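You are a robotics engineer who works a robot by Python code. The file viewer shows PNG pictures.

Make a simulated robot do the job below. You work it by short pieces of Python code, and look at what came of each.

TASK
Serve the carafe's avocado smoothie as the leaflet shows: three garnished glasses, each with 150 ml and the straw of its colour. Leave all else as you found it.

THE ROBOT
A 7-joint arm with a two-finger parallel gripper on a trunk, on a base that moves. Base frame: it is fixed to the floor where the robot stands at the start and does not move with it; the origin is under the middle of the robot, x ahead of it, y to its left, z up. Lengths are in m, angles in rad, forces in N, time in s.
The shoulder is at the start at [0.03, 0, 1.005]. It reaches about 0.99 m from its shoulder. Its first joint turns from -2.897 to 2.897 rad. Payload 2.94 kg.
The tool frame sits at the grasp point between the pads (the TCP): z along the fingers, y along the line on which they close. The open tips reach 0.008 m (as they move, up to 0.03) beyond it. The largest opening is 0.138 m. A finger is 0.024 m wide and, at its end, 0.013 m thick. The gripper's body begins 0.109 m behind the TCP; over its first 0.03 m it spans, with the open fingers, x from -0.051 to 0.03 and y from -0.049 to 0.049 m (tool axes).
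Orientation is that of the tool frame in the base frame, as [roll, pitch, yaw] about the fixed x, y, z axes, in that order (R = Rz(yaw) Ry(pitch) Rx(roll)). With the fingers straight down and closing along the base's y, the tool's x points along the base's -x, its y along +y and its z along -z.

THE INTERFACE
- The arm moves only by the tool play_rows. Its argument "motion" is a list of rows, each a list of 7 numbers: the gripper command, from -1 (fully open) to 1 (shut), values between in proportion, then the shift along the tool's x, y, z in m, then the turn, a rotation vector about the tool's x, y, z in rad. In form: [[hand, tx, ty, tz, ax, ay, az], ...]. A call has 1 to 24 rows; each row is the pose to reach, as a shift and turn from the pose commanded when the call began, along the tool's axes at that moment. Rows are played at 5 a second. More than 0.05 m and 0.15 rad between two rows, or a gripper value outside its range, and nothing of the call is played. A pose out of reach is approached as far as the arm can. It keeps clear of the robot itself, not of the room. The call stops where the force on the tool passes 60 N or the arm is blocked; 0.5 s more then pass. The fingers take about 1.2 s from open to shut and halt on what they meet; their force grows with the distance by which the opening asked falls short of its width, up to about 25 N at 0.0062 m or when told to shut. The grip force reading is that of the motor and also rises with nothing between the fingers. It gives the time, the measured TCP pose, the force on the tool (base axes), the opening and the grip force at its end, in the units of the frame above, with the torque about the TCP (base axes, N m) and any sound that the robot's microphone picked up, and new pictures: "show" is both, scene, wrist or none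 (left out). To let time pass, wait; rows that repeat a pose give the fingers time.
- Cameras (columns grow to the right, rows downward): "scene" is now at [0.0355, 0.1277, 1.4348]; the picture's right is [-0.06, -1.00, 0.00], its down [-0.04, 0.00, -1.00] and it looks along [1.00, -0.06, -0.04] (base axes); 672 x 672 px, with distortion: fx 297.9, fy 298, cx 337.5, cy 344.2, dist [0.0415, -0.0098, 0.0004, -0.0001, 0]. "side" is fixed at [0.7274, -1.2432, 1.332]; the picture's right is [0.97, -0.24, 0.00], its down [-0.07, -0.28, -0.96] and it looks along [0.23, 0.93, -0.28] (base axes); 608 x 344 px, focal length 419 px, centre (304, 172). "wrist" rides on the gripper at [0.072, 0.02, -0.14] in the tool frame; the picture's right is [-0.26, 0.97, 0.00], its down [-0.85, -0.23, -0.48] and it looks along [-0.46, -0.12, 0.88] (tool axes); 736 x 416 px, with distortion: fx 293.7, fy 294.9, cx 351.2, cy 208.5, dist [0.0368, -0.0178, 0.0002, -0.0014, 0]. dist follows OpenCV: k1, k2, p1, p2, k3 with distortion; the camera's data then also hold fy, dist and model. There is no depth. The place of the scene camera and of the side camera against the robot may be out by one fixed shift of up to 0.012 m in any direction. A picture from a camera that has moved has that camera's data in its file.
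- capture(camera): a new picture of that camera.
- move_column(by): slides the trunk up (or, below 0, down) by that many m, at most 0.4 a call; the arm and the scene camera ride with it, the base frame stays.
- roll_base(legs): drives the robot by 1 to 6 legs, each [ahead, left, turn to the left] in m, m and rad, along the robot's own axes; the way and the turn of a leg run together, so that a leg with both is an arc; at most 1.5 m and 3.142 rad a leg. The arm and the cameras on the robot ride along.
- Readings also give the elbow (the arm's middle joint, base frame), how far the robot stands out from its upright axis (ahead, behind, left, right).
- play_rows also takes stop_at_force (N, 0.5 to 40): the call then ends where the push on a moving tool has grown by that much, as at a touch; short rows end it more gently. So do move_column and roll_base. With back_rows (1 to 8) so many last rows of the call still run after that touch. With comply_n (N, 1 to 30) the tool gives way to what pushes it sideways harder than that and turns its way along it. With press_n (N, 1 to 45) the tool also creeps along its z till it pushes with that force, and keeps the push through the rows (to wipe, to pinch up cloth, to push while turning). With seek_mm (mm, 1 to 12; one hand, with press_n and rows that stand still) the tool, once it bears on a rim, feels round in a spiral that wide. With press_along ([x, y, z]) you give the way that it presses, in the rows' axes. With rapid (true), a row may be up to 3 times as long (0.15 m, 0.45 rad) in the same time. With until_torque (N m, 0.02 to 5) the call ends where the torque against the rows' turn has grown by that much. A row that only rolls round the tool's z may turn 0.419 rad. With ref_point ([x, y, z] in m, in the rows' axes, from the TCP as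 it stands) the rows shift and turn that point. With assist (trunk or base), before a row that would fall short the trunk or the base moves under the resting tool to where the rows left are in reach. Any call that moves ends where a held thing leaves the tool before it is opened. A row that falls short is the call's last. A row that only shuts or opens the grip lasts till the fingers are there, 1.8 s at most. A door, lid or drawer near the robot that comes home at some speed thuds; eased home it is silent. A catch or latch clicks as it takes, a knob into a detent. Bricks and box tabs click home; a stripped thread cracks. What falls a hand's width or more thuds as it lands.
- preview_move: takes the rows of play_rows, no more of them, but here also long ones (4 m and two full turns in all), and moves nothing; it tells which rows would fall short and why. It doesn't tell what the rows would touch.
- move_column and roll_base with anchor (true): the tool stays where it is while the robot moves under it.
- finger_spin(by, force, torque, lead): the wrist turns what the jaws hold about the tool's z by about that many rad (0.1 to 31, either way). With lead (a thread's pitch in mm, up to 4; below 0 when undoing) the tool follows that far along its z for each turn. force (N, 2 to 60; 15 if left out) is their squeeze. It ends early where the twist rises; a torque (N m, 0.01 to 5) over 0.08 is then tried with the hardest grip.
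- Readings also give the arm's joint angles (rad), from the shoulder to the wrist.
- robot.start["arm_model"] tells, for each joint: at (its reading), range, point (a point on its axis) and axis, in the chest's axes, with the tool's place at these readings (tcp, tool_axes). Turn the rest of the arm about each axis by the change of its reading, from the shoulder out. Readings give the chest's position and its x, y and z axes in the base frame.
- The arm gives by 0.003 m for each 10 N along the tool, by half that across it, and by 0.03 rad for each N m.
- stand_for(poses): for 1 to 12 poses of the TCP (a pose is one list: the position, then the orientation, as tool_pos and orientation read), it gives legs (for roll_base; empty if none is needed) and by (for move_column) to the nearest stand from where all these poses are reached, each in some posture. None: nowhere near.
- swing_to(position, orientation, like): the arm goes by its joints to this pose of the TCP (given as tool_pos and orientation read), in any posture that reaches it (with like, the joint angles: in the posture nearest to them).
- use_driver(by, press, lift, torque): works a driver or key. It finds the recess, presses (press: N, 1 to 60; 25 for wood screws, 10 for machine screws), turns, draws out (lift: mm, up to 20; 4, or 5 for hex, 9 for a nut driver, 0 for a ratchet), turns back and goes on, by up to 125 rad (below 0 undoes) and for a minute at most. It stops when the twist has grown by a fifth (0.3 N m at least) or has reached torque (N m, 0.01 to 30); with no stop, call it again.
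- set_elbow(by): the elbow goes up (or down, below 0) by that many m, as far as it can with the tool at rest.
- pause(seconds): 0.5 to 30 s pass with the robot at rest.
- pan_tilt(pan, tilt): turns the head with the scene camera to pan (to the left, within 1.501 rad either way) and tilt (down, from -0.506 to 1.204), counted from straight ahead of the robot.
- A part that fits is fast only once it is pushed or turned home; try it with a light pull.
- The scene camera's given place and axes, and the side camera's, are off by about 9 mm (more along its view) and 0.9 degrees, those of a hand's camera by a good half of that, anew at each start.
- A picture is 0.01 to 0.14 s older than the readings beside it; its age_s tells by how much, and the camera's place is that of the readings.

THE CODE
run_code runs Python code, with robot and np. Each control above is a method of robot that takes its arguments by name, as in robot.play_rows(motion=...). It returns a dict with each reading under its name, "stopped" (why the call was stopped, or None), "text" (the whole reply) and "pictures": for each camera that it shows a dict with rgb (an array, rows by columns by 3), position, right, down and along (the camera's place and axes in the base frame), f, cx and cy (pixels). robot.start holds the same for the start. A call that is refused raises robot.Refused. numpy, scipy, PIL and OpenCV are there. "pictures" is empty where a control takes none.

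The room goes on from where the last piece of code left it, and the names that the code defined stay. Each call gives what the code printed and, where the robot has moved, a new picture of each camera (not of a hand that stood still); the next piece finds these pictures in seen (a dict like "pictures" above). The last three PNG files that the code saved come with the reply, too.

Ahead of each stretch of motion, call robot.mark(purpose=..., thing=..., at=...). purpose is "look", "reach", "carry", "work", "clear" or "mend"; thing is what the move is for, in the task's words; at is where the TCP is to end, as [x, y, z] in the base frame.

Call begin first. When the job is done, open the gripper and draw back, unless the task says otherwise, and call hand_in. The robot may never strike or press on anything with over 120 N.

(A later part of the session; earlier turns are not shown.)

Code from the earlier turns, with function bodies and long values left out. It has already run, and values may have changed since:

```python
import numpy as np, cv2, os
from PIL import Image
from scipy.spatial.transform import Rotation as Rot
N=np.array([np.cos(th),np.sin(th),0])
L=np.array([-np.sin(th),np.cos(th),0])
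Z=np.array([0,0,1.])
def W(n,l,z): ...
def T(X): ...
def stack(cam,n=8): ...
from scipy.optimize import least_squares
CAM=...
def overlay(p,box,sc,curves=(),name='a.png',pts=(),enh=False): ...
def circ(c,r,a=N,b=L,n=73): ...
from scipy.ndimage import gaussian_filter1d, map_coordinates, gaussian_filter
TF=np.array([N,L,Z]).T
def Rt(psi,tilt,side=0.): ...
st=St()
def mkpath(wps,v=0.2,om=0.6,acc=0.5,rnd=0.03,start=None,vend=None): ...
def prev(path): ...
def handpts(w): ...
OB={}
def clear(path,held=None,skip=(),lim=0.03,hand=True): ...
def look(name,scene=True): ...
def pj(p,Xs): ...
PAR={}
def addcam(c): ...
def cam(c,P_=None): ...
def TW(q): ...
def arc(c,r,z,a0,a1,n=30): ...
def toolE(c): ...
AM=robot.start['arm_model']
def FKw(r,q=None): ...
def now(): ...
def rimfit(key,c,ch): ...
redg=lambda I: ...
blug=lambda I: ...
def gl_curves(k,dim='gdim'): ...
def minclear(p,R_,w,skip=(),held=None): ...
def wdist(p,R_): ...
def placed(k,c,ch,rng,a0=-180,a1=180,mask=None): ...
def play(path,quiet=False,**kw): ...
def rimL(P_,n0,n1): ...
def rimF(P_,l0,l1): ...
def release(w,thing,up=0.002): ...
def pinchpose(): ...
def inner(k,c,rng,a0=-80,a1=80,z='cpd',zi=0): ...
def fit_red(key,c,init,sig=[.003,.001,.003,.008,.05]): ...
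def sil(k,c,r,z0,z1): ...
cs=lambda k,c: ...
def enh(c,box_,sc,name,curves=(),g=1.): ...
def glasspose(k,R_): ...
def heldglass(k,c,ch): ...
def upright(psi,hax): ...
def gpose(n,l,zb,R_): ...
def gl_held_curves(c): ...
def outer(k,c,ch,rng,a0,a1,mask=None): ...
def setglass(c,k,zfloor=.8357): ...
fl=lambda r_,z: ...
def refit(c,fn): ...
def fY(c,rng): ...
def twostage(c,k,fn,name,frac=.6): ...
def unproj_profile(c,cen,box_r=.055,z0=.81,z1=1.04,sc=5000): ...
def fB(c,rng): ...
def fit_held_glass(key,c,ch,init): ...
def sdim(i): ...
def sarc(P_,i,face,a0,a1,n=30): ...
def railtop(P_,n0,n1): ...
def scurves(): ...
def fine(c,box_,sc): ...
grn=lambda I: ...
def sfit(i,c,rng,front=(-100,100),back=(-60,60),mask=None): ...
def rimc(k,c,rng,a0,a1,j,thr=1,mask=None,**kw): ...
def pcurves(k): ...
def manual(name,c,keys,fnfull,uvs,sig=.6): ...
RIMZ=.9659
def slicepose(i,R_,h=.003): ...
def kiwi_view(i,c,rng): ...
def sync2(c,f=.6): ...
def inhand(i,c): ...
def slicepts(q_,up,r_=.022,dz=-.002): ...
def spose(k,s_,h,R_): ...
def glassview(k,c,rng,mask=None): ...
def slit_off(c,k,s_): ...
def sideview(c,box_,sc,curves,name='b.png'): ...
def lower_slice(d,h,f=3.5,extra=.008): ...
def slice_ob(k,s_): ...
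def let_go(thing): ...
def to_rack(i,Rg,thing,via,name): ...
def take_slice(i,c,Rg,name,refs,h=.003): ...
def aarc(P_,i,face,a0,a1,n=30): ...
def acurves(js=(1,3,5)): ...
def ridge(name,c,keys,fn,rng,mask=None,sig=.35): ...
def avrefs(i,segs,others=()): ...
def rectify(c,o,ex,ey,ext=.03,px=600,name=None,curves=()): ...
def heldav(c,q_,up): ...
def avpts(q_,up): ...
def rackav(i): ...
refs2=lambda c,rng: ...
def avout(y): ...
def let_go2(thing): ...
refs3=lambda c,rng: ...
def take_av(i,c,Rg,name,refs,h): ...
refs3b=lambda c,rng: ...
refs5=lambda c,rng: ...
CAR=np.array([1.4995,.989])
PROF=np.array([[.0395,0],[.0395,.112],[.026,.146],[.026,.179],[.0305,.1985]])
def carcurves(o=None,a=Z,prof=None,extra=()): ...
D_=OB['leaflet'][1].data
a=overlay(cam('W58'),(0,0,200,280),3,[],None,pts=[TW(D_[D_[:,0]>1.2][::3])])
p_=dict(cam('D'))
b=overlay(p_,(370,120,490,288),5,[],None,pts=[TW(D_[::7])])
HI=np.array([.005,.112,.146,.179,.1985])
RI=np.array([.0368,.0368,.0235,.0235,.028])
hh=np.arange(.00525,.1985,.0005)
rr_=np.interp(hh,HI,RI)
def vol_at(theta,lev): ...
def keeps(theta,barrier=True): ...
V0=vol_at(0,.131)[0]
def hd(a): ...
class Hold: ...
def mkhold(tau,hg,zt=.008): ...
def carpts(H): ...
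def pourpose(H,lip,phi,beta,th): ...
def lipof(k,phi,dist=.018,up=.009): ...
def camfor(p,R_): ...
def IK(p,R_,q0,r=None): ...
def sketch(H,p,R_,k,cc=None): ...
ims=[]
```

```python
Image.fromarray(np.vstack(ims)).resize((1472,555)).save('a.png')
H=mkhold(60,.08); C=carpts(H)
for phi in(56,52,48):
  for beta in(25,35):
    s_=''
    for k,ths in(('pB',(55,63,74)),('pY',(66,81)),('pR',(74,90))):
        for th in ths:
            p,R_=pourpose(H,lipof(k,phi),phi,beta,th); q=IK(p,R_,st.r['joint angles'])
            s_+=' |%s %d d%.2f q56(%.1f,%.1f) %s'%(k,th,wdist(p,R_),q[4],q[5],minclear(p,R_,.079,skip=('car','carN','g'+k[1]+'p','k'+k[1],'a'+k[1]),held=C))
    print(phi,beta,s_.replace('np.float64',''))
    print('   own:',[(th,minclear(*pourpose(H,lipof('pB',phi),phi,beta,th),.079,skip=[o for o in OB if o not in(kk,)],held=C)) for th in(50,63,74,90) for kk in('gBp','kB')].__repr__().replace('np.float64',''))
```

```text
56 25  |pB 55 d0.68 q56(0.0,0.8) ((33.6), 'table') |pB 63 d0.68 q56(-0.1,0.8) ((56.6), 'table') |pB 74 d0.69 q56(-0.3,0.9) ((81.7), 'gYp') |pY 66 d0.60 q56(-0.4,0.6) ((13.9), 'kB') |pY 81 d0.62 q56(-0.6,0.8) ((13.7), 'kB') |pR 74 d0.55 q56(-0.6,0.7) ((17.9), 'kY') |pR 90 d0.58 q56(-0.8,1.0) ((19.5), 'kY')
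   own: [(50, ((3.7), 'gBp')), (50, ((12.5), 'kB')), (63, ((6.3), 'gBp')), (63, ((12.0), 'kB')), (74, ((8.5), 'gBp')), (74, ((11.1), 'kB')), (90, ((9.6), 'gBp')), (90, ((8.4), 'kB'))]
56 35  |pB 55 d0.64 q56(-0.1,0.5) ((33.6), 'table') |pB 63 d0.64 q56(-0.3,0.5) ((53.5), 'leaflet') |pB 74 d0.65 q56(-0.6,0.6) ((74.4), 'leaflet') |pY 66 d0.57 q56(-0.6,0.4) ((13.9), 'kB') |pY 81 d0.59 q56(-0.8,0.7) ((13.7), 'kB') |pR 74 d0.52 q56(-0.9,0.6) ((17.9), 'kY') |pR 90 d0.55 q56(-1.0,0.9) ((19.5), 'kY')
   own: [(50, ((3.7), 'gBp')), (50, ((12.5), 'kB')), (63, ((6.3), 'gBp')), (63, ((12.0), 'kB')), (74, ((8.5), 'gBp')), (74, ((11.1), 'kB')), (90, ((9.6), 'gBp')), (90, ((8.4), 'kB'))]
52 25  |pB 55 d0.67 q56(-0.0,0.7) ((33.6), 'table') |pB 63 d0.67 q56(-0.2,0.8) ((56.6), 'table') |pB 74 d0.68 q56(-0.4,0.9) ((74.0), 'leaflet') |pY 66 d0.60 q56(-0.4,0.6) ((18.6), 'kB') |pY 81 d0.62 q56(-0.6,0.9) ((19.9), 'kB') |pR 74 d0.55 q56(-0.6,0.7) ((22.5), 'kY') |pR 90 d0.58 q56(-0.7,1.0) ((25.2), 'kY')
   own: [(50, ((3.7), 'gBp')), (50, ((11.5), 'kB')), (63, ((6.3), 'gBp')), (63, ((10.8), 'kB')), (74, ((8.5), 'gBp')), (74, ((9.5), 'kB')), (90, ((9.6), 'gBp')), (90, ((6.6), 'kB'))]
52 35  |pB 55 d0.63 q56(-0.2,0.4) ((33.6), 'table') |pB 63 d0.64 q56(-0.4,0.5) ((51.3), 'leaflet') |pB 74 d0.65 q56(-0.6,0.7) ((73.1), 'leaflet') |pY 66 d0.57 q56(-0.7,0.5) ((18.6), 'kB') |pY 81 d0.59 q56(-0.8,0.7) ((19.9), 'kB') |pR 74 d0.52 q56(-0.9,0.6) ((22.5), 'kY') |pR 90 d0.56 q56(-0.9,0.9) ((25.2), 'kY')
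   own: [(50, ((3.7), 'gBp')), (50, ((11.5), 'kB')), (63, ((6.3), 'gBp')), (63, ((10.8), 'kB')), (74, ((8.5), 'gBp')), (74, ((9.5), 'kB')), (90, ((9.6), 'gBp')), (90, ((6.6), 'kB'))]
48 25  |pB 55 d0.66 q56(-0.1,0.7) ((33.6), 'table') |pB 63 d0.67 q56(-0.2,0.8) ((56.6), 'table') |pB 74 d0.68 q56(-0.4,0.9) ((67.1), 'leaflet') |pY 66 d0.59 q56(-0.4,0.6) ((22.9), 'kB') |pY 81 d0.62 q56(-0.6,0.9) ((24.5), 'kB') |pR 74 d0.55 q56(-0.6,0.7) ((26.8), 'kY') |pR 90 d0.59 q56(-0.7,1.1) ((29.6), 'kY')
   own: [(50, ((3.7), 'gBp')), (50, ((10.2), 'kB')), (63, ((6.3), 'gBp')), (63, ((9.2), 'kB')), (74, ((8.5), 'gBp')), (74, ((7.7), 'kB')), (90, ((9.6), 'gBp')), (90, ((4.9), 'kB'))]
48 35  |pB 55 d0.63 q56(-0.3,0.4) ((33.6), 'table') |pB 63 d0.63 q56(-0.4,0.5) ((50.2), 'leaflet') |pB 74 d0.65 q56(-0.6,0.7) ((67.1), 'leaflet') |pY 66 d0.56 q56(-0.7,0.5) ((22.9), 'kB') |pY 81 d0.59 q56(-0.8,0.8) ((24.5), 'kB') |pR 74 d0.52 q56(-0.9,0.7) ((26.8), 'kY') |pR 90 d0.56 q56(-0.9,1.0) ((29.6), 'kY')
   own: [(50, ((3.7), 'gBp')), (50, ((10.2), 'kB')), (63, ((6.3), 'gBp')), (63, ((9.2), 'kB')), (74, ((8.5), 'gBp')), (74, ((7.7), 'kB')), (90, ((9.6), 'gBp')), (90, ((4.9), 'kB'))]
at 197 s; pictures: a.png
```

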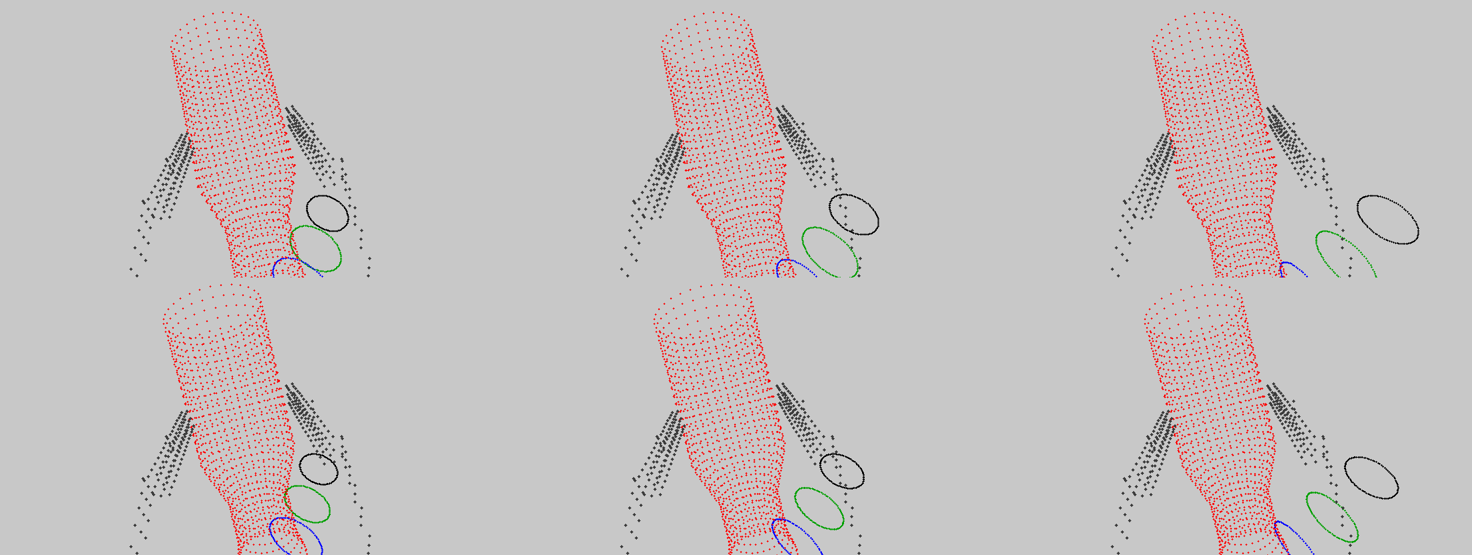

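```python
def simq(path,q0=None,r=None,pr=3):
    q=np.array(st.r['joint angles'] if q0 is None else q0); out=[]; pv=(st.p,st.R) if q0 is None else path[0][:2]
    r=r or st.r
    for i,(p,R_,w) in enumerate(path):
        for a in(.5,1):
            pp=pv[0]*(1-a)+p*a; RR=pv[1]@Rot.from_rotvec(a*Rot.from_matrix(pv[1].T@R_).as_rotvec()).as_matrix(); q=IK(pp,RR,q,r)
        pv=(p,R_); out.append(q)
        if i%pr==0 or i==len(path)-1: print(i,q.round(2),wdist(p,R_))
    return np.array(out)
TAU=62; HG=.083; PSG=6.7
H=mkhold(TAU,HG); Rg=Rt(PSG,TAU); gC=W(*CAR,.821)-Rg@H.o; print(T(gC),wdist(gC,Rg),minclear(gC,Rg,.105),minclear(gC,Rg,.079,skip=('car','carN')))
pre=gC-Rg[:,2]*.06
path=mkpath([(st.p+Z*.035+W(-.006,.003,0),st.R,.0175),(W(1.42,.87,1.07),Rt(-6,20),.05),(W(1.385,.955,1.02),Rt(4,48),.10),(pre-Rg[:,2]*.035,Rg,.108),(pre,Rg,.108)],v=.22,om=.7,rnd=.04)
clear(path,lim=.04); prev(path); qs=simq(path,pr=2)
```

```text
[1.4925 0.9882 0.9078] 0.494 (np.float64(12.5), 'car') (np.float64(43.8), 'white')
clear: {'aR': (np.float64(8.8), 0.0, [0.008, 0.013, 0.025]), 'kR': (np.float64(18.2), 0.0, [0.008, 0.013, 0.025]), 'gRp': (np.float64(23.6), 0.0, [0.008, -0.018, 0.025]), 'car': (np.float64(27.4), 11.0, [-0.008, 0.058, 0.017]), 'carN': (np.float64(36.4), 11.0, [-0.008, 0.058, 0.017])} rows 12
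preview: every row is in reach
0 [ 0.11  1.02 -0.06  0.83  0.04  1.24  0.25] 0.68
2 [ 0.06  0.77 -0.06  1.21  0.03  0.99  0.16] 0.626
4 [ 0.01  0.54 -0.05  1.61  0.02  0.6   0.04] 0.543
6 [-0.05  0.46 -0.03  1.97  0.04  0.08 -0.  ] 0.453
8 [-0.1   0.56 -0.01  2.17  0.01 -0.49  0.  ] 0.394
10 [-0.12  0.84 -0.01  2.08 -0.   -0.85  0.01] 0.422
11 [-0.12  0.88 -0.01  2.03 -0.   -0.85  0.01] 0.435
at 197 s; pictures: scene, wrist, side
```

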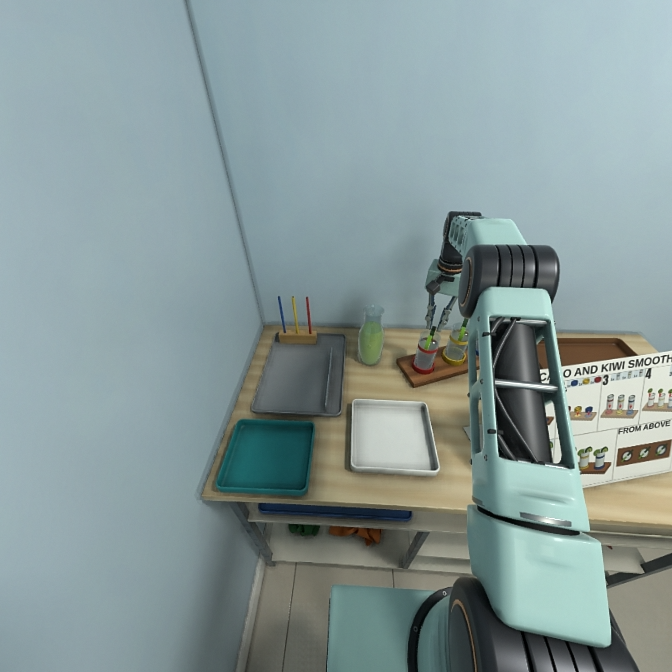

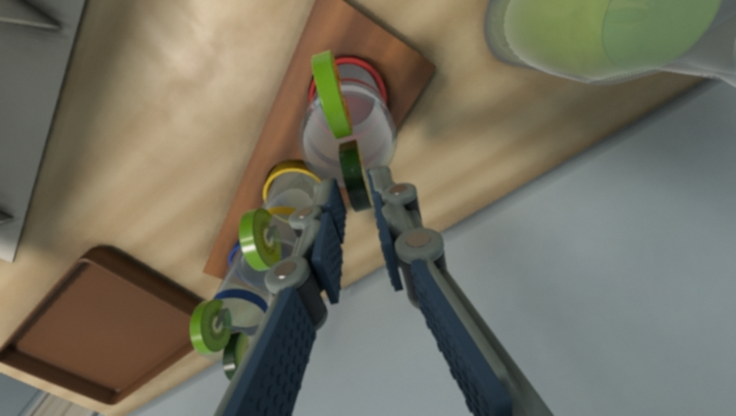

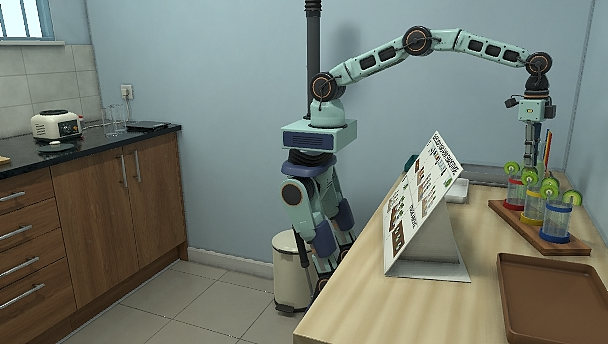

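```python
path=mkpath([(st.p+Z*.035+W(-.006,.003,0),st.R,.0175),(W(1.42,.87,1.07),Rt(-6,20),.05),(W(1.39,.955,1.015),Rt(4,48),.10),(pre-Rg[:,2]*.03,Rg,.108),(pre,Rg,.108)],v=.18,om=.5,rnd=.04)
clear(path,lim=.04)
robot.mark(purpose='reach',thing='carafe',at=list(gC))
r=play(path); w_,s_=look('61'); c='W61'; addcam(c)
a=overlay(cam(c),(230,60,500,416),2.8,carcurves(extra=[(.030,.131)]),None); b=overlay(cam(c),(230,60,500,416),2.8,[],None,enh=True)
Image.fromarray(np.hstack([b,a])).save('a.png')
```

```text
clear: {'aR': (np.float64(9.2), 0.0, [0.008, 0.013, 0.025]), 'kR': (np.float64(18.3), 0.0, [0.008, 0.013, 0.025]), 'gRp': (np.float64(24.1), 0.0, [0.008, -0.018, 0.025]), 'car': (np.float64(27.4), 14.0, [-0.008, 0.058, 0.017]), 'carN': (np.float64(36.4), 14.0, [-0.008, 0.058, 0.017])} rows 15
t 201.1 | tcp [1.441  0.985  0.9369] | F [-0.4, -2.0, 0.2] | M [-0.02, -0.01, 0.03] | w 0.1083 0.1 | q [-0.161, 0.874, -0.052, 2.03, -0.003, -0.841, 0.045] | elbow [1.0865 0.9548 1.3967] []
camtool-cmd mm [-0.   0.7 -0.8] [ 0.05  0.2  -0.19]
at 201 s; pictures: scene, wrist, side, a.png
```

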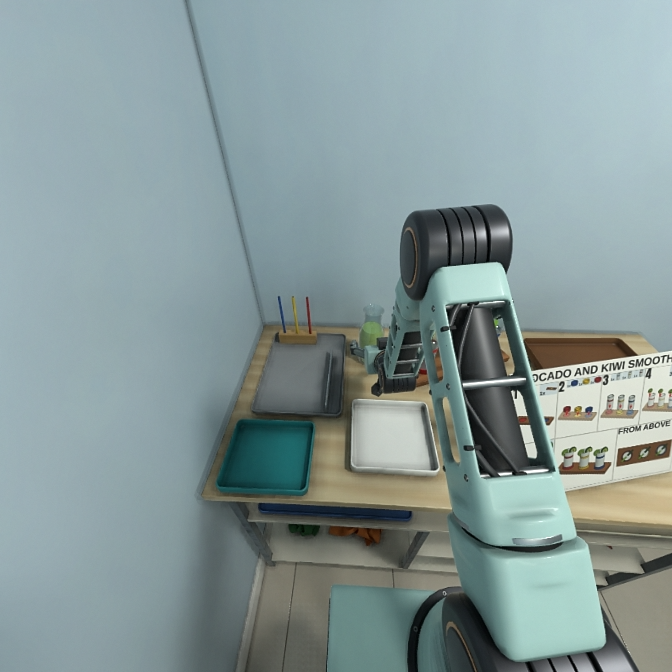

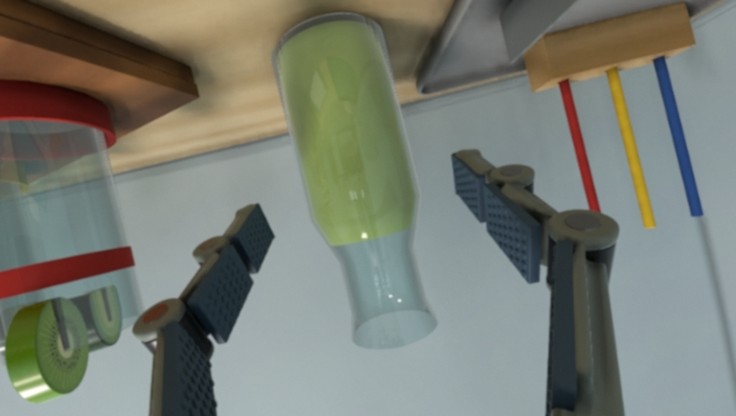

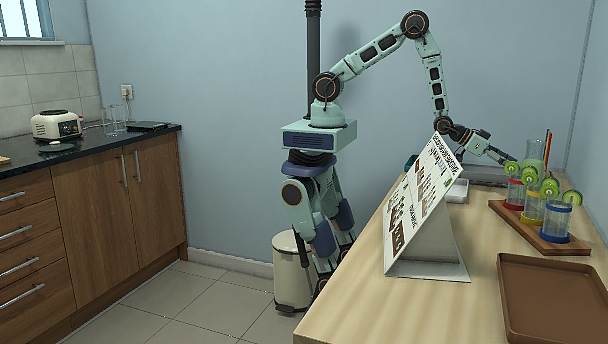

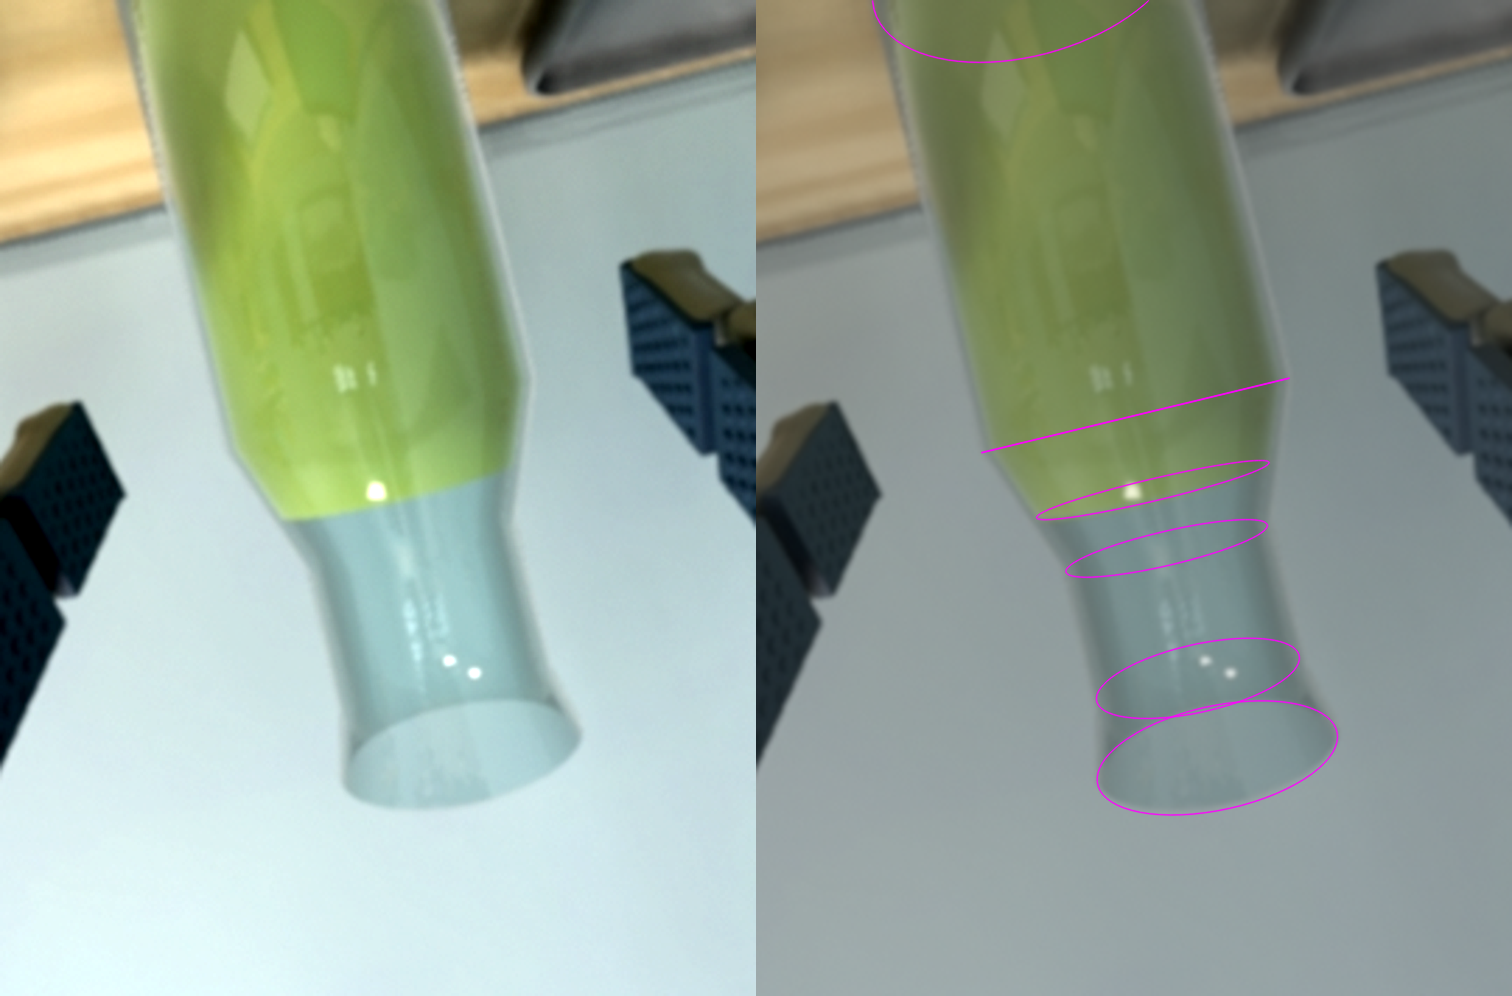

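```python
im=unproj_profile('W61',CAR,sc=4500); Image.fromarray(im).save('a.png')
# earlier side views of the glasses on the tray
out=[]
for k in CAM:
    if CAM[k][0]=='wrist' and 'E_'+k in PAR:
        p=cam(k); 
        for g in('gR','gY','gB'):
            X=np.array([W(*PAR[g],.825),W(*PAR[g],.87)]); q=pj(p,X); v=T(p['position'])-np.r_[PAR[g],.83]
            if (q>0).all() and (q<[736,416]).all() and (X[0]-p['position'])@np.array(p['along'])>0 and np.linalg.norm(v)<.33 and int(''.join(ch_ for ch_ in k if ch_.isdigit()) or 0)<35: out.append((k,g,round(np.linalg.norm(v),2),round(np.degrees(np.arctan2(v[2],np.hypot(*v[:2]))))))
print(out)
```

```text
[('W4', 'gR', np.float64(0.27), 31), ('W9', 'gR', np.float64(0.27), 38), ('W9', 'gY', np.float64(0.31), 32), ('W10', 'gR', np.float64(0.23), 32), ('W10', 'gY', np.float64(0.28), 26), ('W14', 'gR', np.float64(0.19), 51), ('W14', 'gY', np.float64(0.22), 41), ('W14', 'gB', np.float64(0.3), 29), ('W16', 'gY', np.float64(0.2), 37), ('W16', 'gB', np.float64(0.28), 25), ('W22', 'gR', np.float64(0.28), 56), ('W22', 'gY', np.float64(0.32), 45), ('W23', 'gR', np.float64(0.22), 54), ('W23', 'gY', np.float64(0.27), 41), ('W27', 'gY', np.float64(0.28), 56), ('W27', 'gB', np.float64(0.33), 45), ('W28', 'gY', np.float64(0.22), 54), ('W28', 'gB', np.float64(0.28), 40), ('W32', 'gY', np.float64(0.28), 54), ('W32', 'gB', np.float64(0.28), 54), ('W33', 'gY', np.float64(0.22), 53), ('W33', 'gB', np.float64(0.22), 53)]
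at 201 s; pictures: a.png
```

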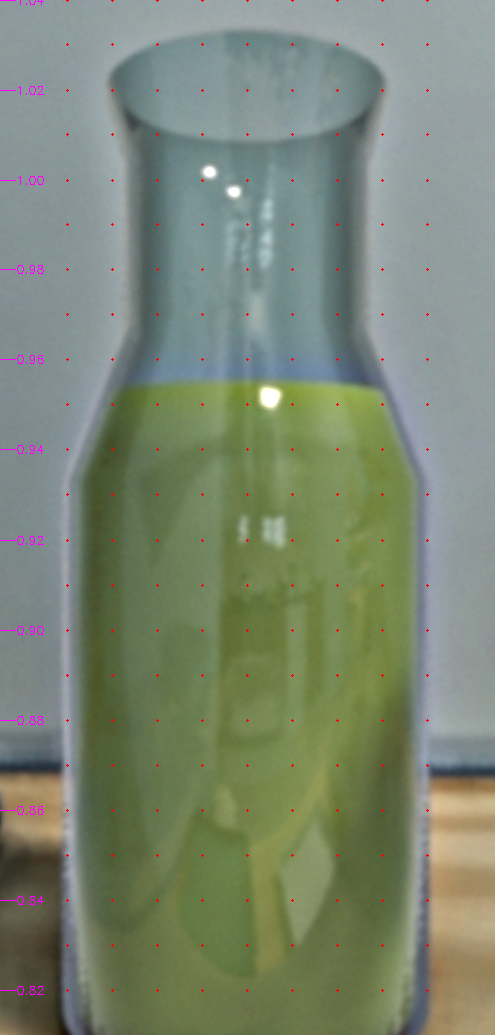

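```python
def patch(c,X,half,sc,curves=(),g=1.):
    u=pj(cam(c),np.array([X]))[0].round().astype(int); b=(u[0]-half,u[1]-half,u[0]+half,u[1]+half)
    p_=dict(cam(c)); im=p_['rgb'].astype(float); bl=gaussian_filter(im,(5,5,0)); p_['rgb']=np.clip(bl+(im-bl)*3*g,0,255).astype(np.uint8)
    return overlay(p_,b,sc,curves,None)
rows=[[],[]]
for c_,g in[('W4','gR'),('W10','gR'),('W14','gR'),('W16','gY')]:
    X=W(*PAR[g],.835); rows[0].append(patch(c_,X,55,4)); rows[1].append(patch(c_,X,55,4,[arc(PAR[g],.0286,.8247,0,360,80),arc(PAR[g],.0256,.8327,0,360,80)]))
Image.fromarray(np.vstack([np.hstack(x) for x in rows])).save('a.png')
rows=[[],[]]
for c_,g in[('W59','pR'),('W58','pR'),('W55','pY'),('W51','pB')]:
    X=W(*PAR[g],.845); rows[0].append(patch(c_,X,55,4)); rows[1].append(patch(c_,X,55,4,[arc(PAR[g],.0256,.8447,0,360,80)]))
Image.fromarray(np.vstack([np.hstack(x) for x in rows])).save('b.png')
```

```text
at 201 s; pictures: a.png, b.png
```

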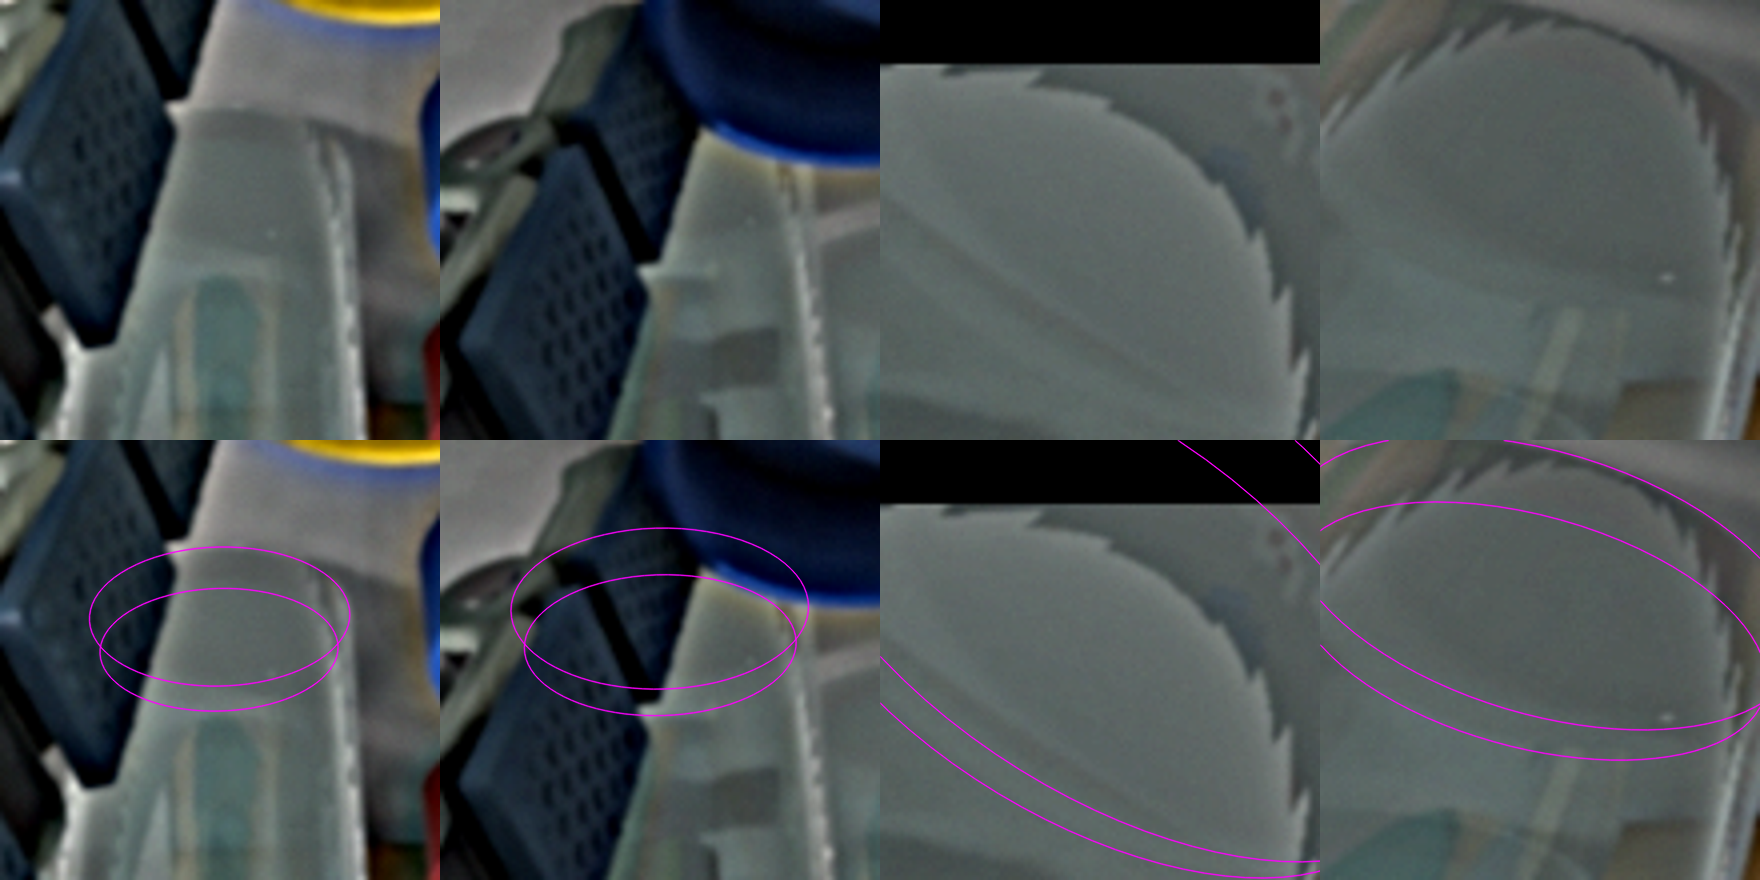

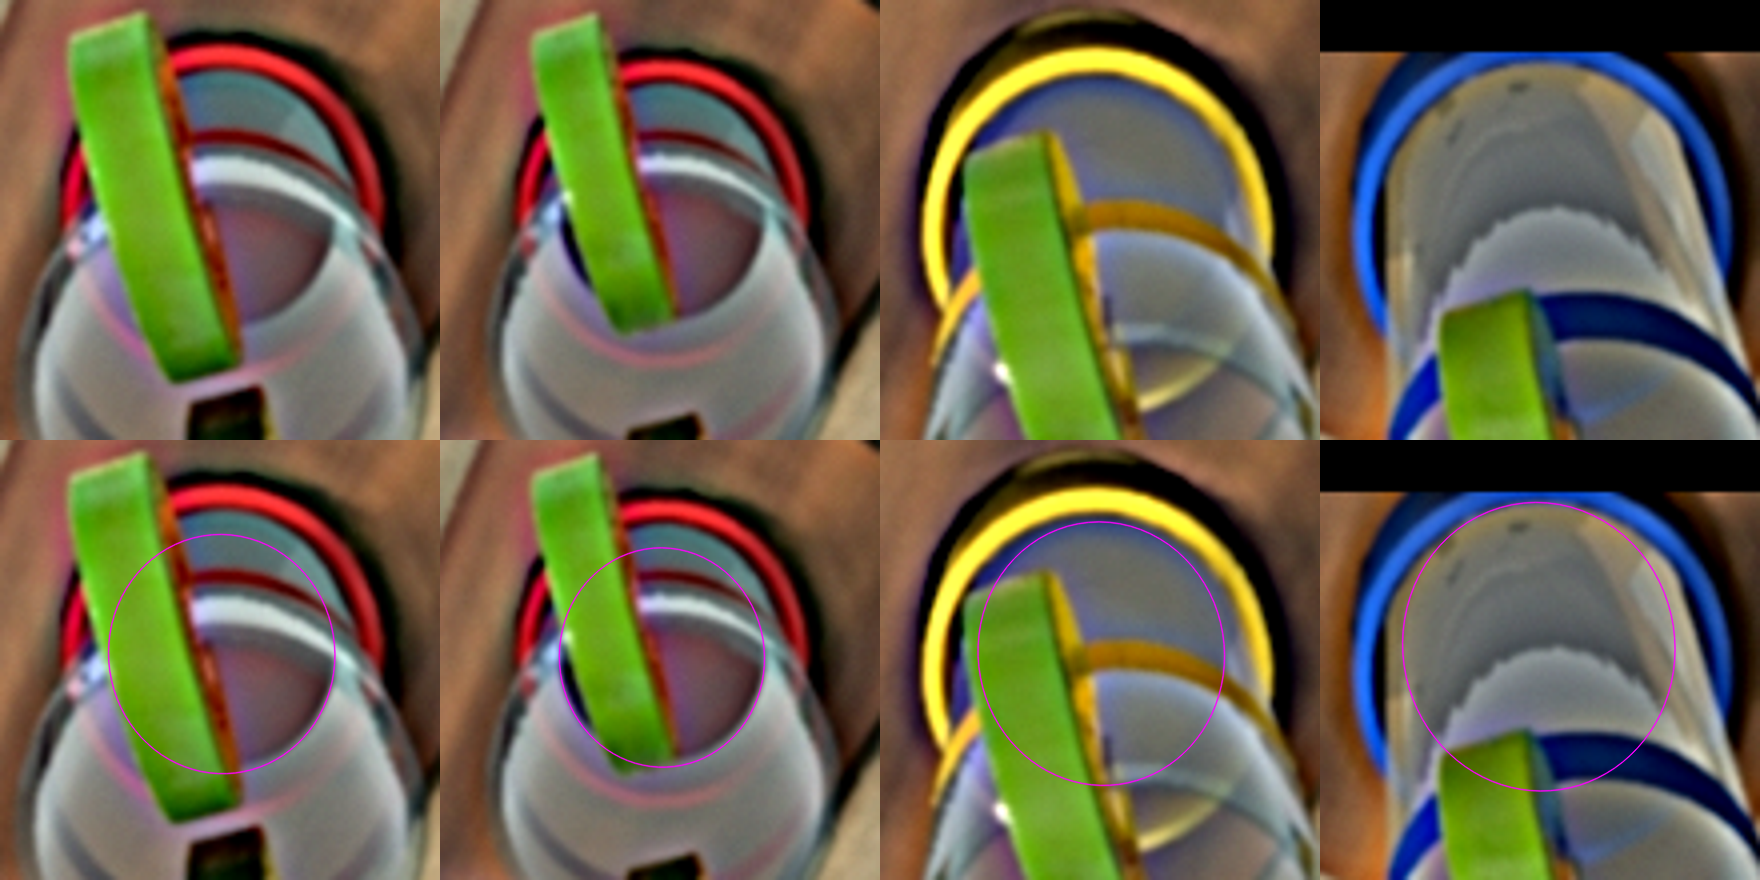

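```python
def silline(cc,o,a,r0,h0,r1,h1,sg,n=20):
    """silhouette generator of a cone section seen from camera cc"""
    v=np.array(cc['position'])-o; hc=v@a; e1=v-hc*a; D=np.linalg.norm(e1); e1/=D; e2=np.cross(a,e1); k=(r1-r0)/(h1-h0)
    cs=(r0+k*(hc-h0))/D; sn=np.sqrt(1-cs*cs)*sg; t=np.linspace(.08,.92,n)[:,None]
    return o+a*(h0+t*(h1-h0))+(r0+t*(r1-r0))*(cs*e1+sn*e2)
def radial_profile(c,o,a,h0,h1,sg,r0=.032,r1=.044):
    cc=cam(c); rs=np.arange(r0,r1,.0001); img=cc['rgb'].astype(float); out=[]
    for r_ in rs:
        uv=pj(cc,silline(cc,o,a,r_,h0,r_,h1,sg,30)); out.append([map_coordinates(img[...,k],[uv[:,1],uv[:,0]],order=1).mean() for k in range(3)])
    return rs,np.array(out)
def plot(series,name,size=(900,500)):
    im=np.full((size[1],size[0],3),255,np.uint8); x0=min(s_[0].min() for s_ in series); x1=max(s_[0].max() for s_ in series); y0=min(np.nanmin(s_[1]) for s_ in series); y1=max(np.nanmax(s_[1]) for s_ in series)
    fx=lambda x:(x-x0)/(x1-x0)*(size[0]-70)+60; fy=lambda y:size[1]-25-(y-y0)/(y1-y0+1e-12)*(size[1]-40)
    def ticks(a,b):
        s_=10**np.floor(np.log10((b-a)/8+1e-12)); s_*=[k for k in(1,2,5,10) if (b-a)/(s_*k)<16][0]; return np.arange(np.ceil(a/s_)*s_,b,s_)
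    for x in ticks(x0,x1): cv2.line(im,(int(fx(x)),0),(int(fx(x)),size[1]-25),(220,220,220)); cv2.putText(im,'%g'%round(x,5),(int(fx(x))-14,size[1]-8),0,.4,(0,0,0))
    for y in ticks(y0,y1): cv2.line(im,(60,int(fy(y))),(size[0],int(fy(y))),(220,220,220)); cv2.putText(im,'%g'%round(y,5),(2,int(fy(y))+4),0,.4,(0,0,0))
    for s_ in series:
        ok=np.isfinite(s_[1]); cv2.polylines(im,[np.c_[fx(s_[0][ok]),fy(s_[1][ok])].round().astype(np.int32)],False,s_[2],1,cv2.LINE_AA)
    if name: Image.fromarray(im).save(name)
    return im
o=W(*CAR,.821); ims=[]
for sg in(1,-1):
    rs,I=radial_profile('W61',o,Z,.075,.108,sg); ims.append(plot([(rs*1000,I[:,0],(255,0,0)),(rs*1000,I[:,1],(0,160,0)),(rs*1000,I[:,2],(0,0,255)),(rs*1000,I[:,1]-I[:,2]+80,(0,0,0))],None,(800,450)))
Image.fromarray(np.hstack(ims)).save('a.png')
overlay(cam('W61'),(265,0,395,70),8,[circ(o+Z*h_,r_,N,L) for r_,h_ in[(.040,0),(.037,.005)]],'b.png',enh=True)
overlay(cam('W61'),(265,0,395,70),8,[],'c.png',enh=True)
```

```text
at 201 s; pictures: a.png, b.png, c.png
```

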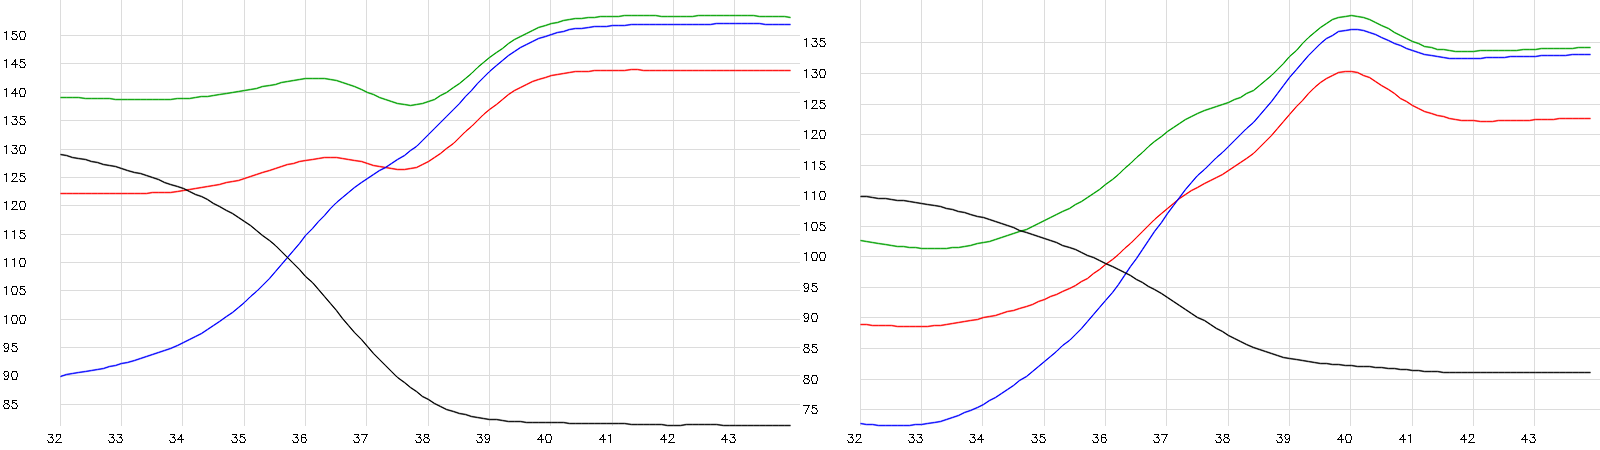

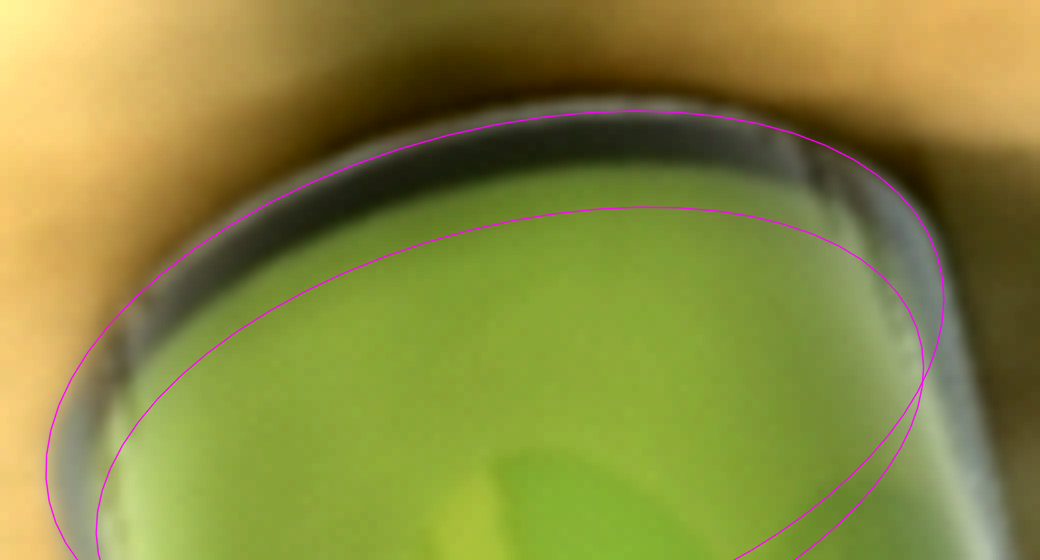

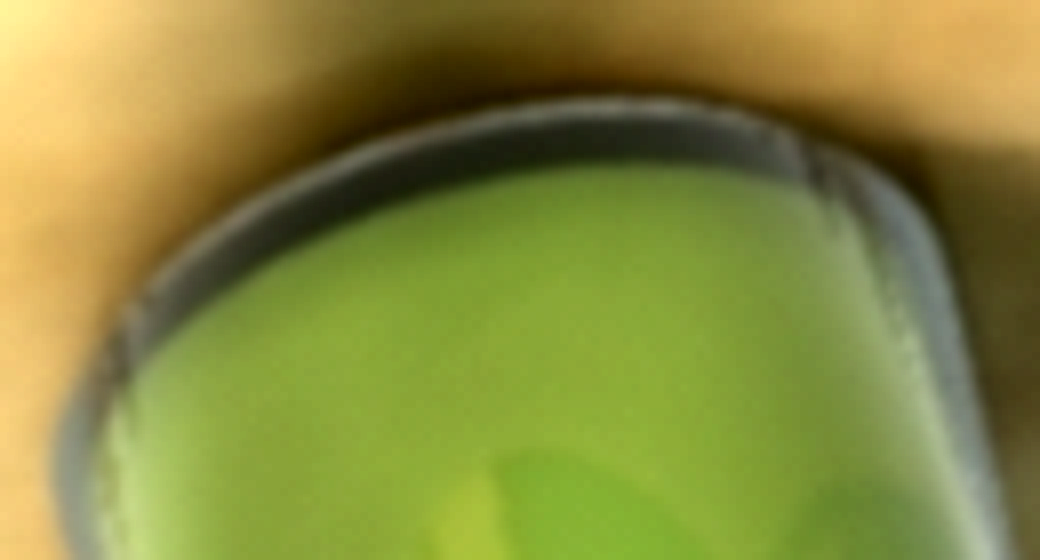

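```python
HI=np.array([.003,.112,.146,.179,.1985]); RI=np.array([.037,.037,.0235,.0235,.028])
hh=np.arange(.00325,.1985,.0005); rr_=np.interp(hh,HI,RI); print(vol_at(0,.1322)[0])
CAR=np.array([1.4993,.9896]); gC=W(*CAR,.821)-Rg@H.o
r=play(mkpath([(gC,Rg,.108)],v=.10,acc=.3),quiet=True)
t_,R_=now(); print('err',((t_-gC)@TF*1000).round(1),r['contact_force'])
r=play([(st.p,st.R,.088),(st.p,st.R,.07),(st.p,st.R,0),(st.p,st.R,0),(st.p,st.R,0)])
w_,s_=look('62',False); c='W62'; addcam(c)
a=overlay(cam(c),(200,0,520,416),2.4,carcurves(extra=[(.0293,.1322)]),None); b=overlay(cam(c),(200,0,520,416),2.4,[],None,enh=True)
Image.fromarray(np.hstack([b,a])).save('a.png')
```

```text
537.6674943987792
err [0.7 2.  1.7] [0.3, -0.8, 0.4]
t 204.3 | tcp [1.4922 0.9907 0.9098] | F [-0.1, -2.3, 0.4] | M [-0.04, -0.06, -0.05] | w 0.0792 24.7 | q [-0.152, 1.0, -0.047, 1.813, -0.012, -0.75, 0.047] | elbow [1.1104 0.9547 1.3536] ['mean force: [-0.45, -0.48, 0.0]']
camtool-cmd mm [1.1 1.7 1.2] [-0.04  0.19  0.28]
at 204 s; pictures: scene, wrist, side, a.png
```

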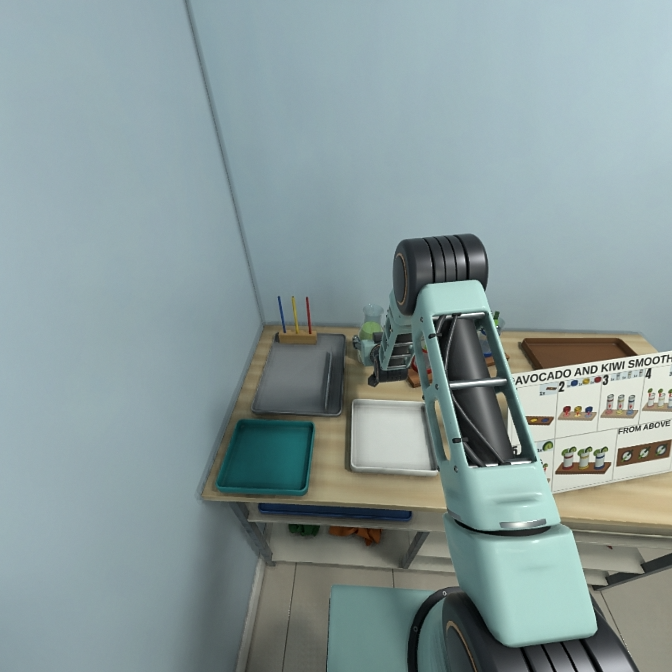

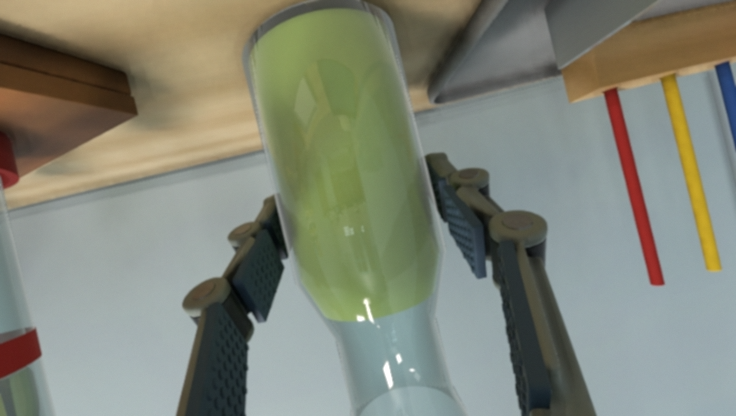

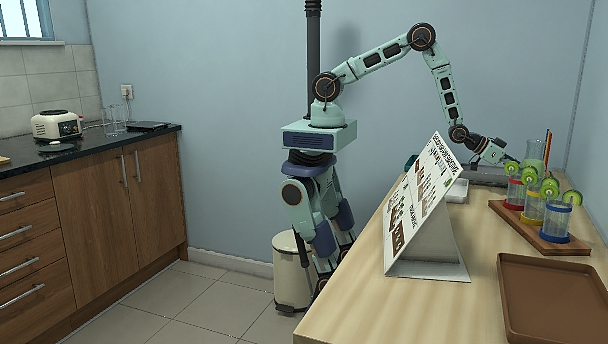

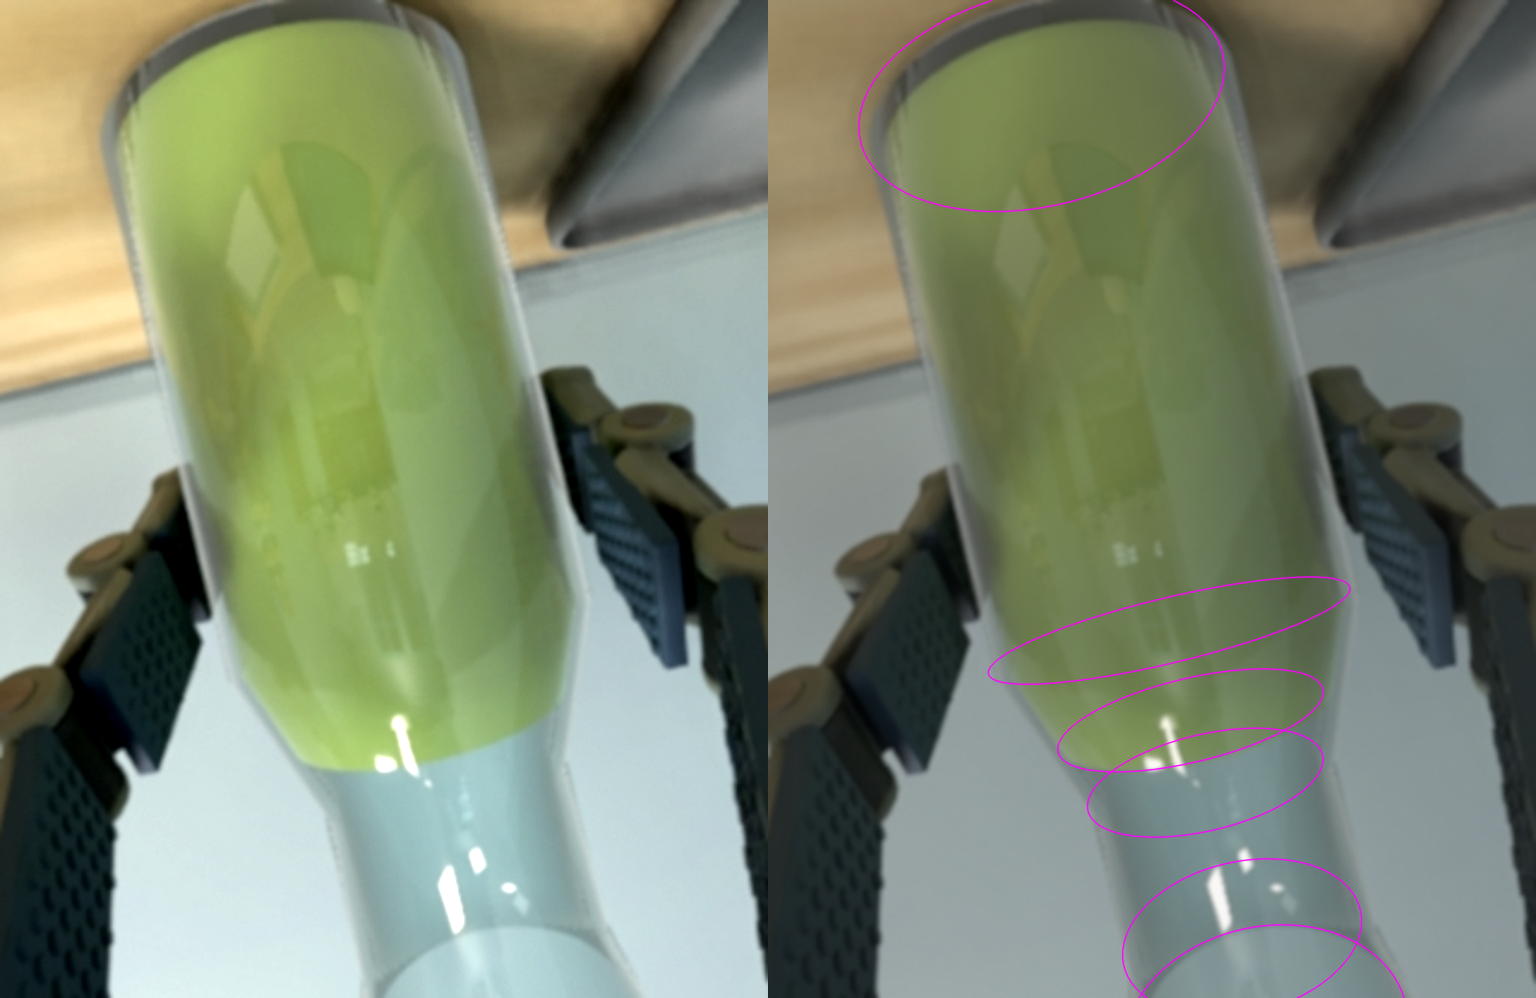

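```python
def toolcam(rgb):
    c0=cam('W62'); t0,R0=toolE('W62'); c_=dict(c0); c_['position']=R0.T@(np.array(c0['position'])-t0)
    for k in('right','down','along'): c_[k]=R0.T@np.array(c0[k])
    c_['rgb']=rgb; return c_
def hold_from(x):
    Hh=Hold(); Q=Rot.from_rotvec([x[3],x[4],x[5]]).as_matrix(); Hh.ax=Q@H0.ax; Hh.o=np.array([0,0,.008])+Q@(H0.o-np.array([0,0,.008]))+x[:3]; return Hh
H0=mkhold(TAU,HG)
def carlines(cc,Hh,g):
    o,a=Hh.o,Hh.ax; v=cc['position']-o; e1=v-(v@a)*a; e1/=np.linalg.norm(e1); e2=np.cross(a,e1); out={}
    for sg in(1,-1):
        out['body%d'%sg]=silline(cc,o,a,g[0],.012,g[0],.062,sg); out['body2%d'%sg]=silline(cc,o,a,g[0],.098,g[0],.110,sg,8)
        out['liq%d'%sg]=silline(cc,o,a,g[4],.03,g[4],.105,sg)
        out['sh%d'%sg]=silline(cc,o,a,g[0],g[2],g[1],g[3],sg); out['neck%d'%sg]=silline(cc,o,a,g[1],.150,g[1],.178,sg)
    t=np.radians(np.linspace(-45,45,25))[:,None]; out['floor']=o+a*.003+g[4]*(np.cos(t)*e1+np.sin(t)*e2)
    t=np.radians(np.linspace(130,230,25))[:,None]; out['mouth']=o+a*.1985+g[5]*(np.cos(t)*e1+np.sin(t)*e2)
    return out
def edges(cc,X,rng,fun,sm=.6):
    uv=pj(cc,X); t=np.gradient(uv,axis=0); nr=np.c_[t[:,1],-t[:,0]]; nr/=np.linalg.norm(nr,axis=1)[:,None]
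    ss=np.arange(-rng-.5,rng+.51,.125); Q=uv[:,None]+ss[None,:,None]*nr[:,None]; img=cc['rgb'].astype(float)
    I=np.stack([map_coordinates(gaussian_filter(img[...,k],sm),[Q[...,1],Q[...,0]],order=3,mode='nearest') for k in range(3)],-1)
    G=abs(np.gradient(fun(I),.125,axis=1)); j=G.argmax(1); ok=(j>2)&(j<len(ss)-3)&(G.max(1)>.8)&(uv>3).all(1)&(uv[:,1]<img.shape[0]-4)
    return uv+ss[j][:,None]*nr,nr,ok
gmb=lambda I:I[...,1]-I[...,2]
cc=toolcam(CAM['W62'][1]['rgb']); t_,R_=toolE('W62')
x=np.zeros(6); x[:3]=R_.T@(W(*CAR,.821)-t_)-H0.o; x[1]=0; G0=np.array([.0398,.0265,.112,.146,.037,.0295]); print(x)
a=overlay(cc,(200,0,520,416),2.4,list(carlines(cc,hold_from(x),G0).values()),'a.png',enh=True)
```

```text
[ 0.00156423  0.         -0.00032826  0.          0.          0.        ]
at 204 s; pictures: a.png
```

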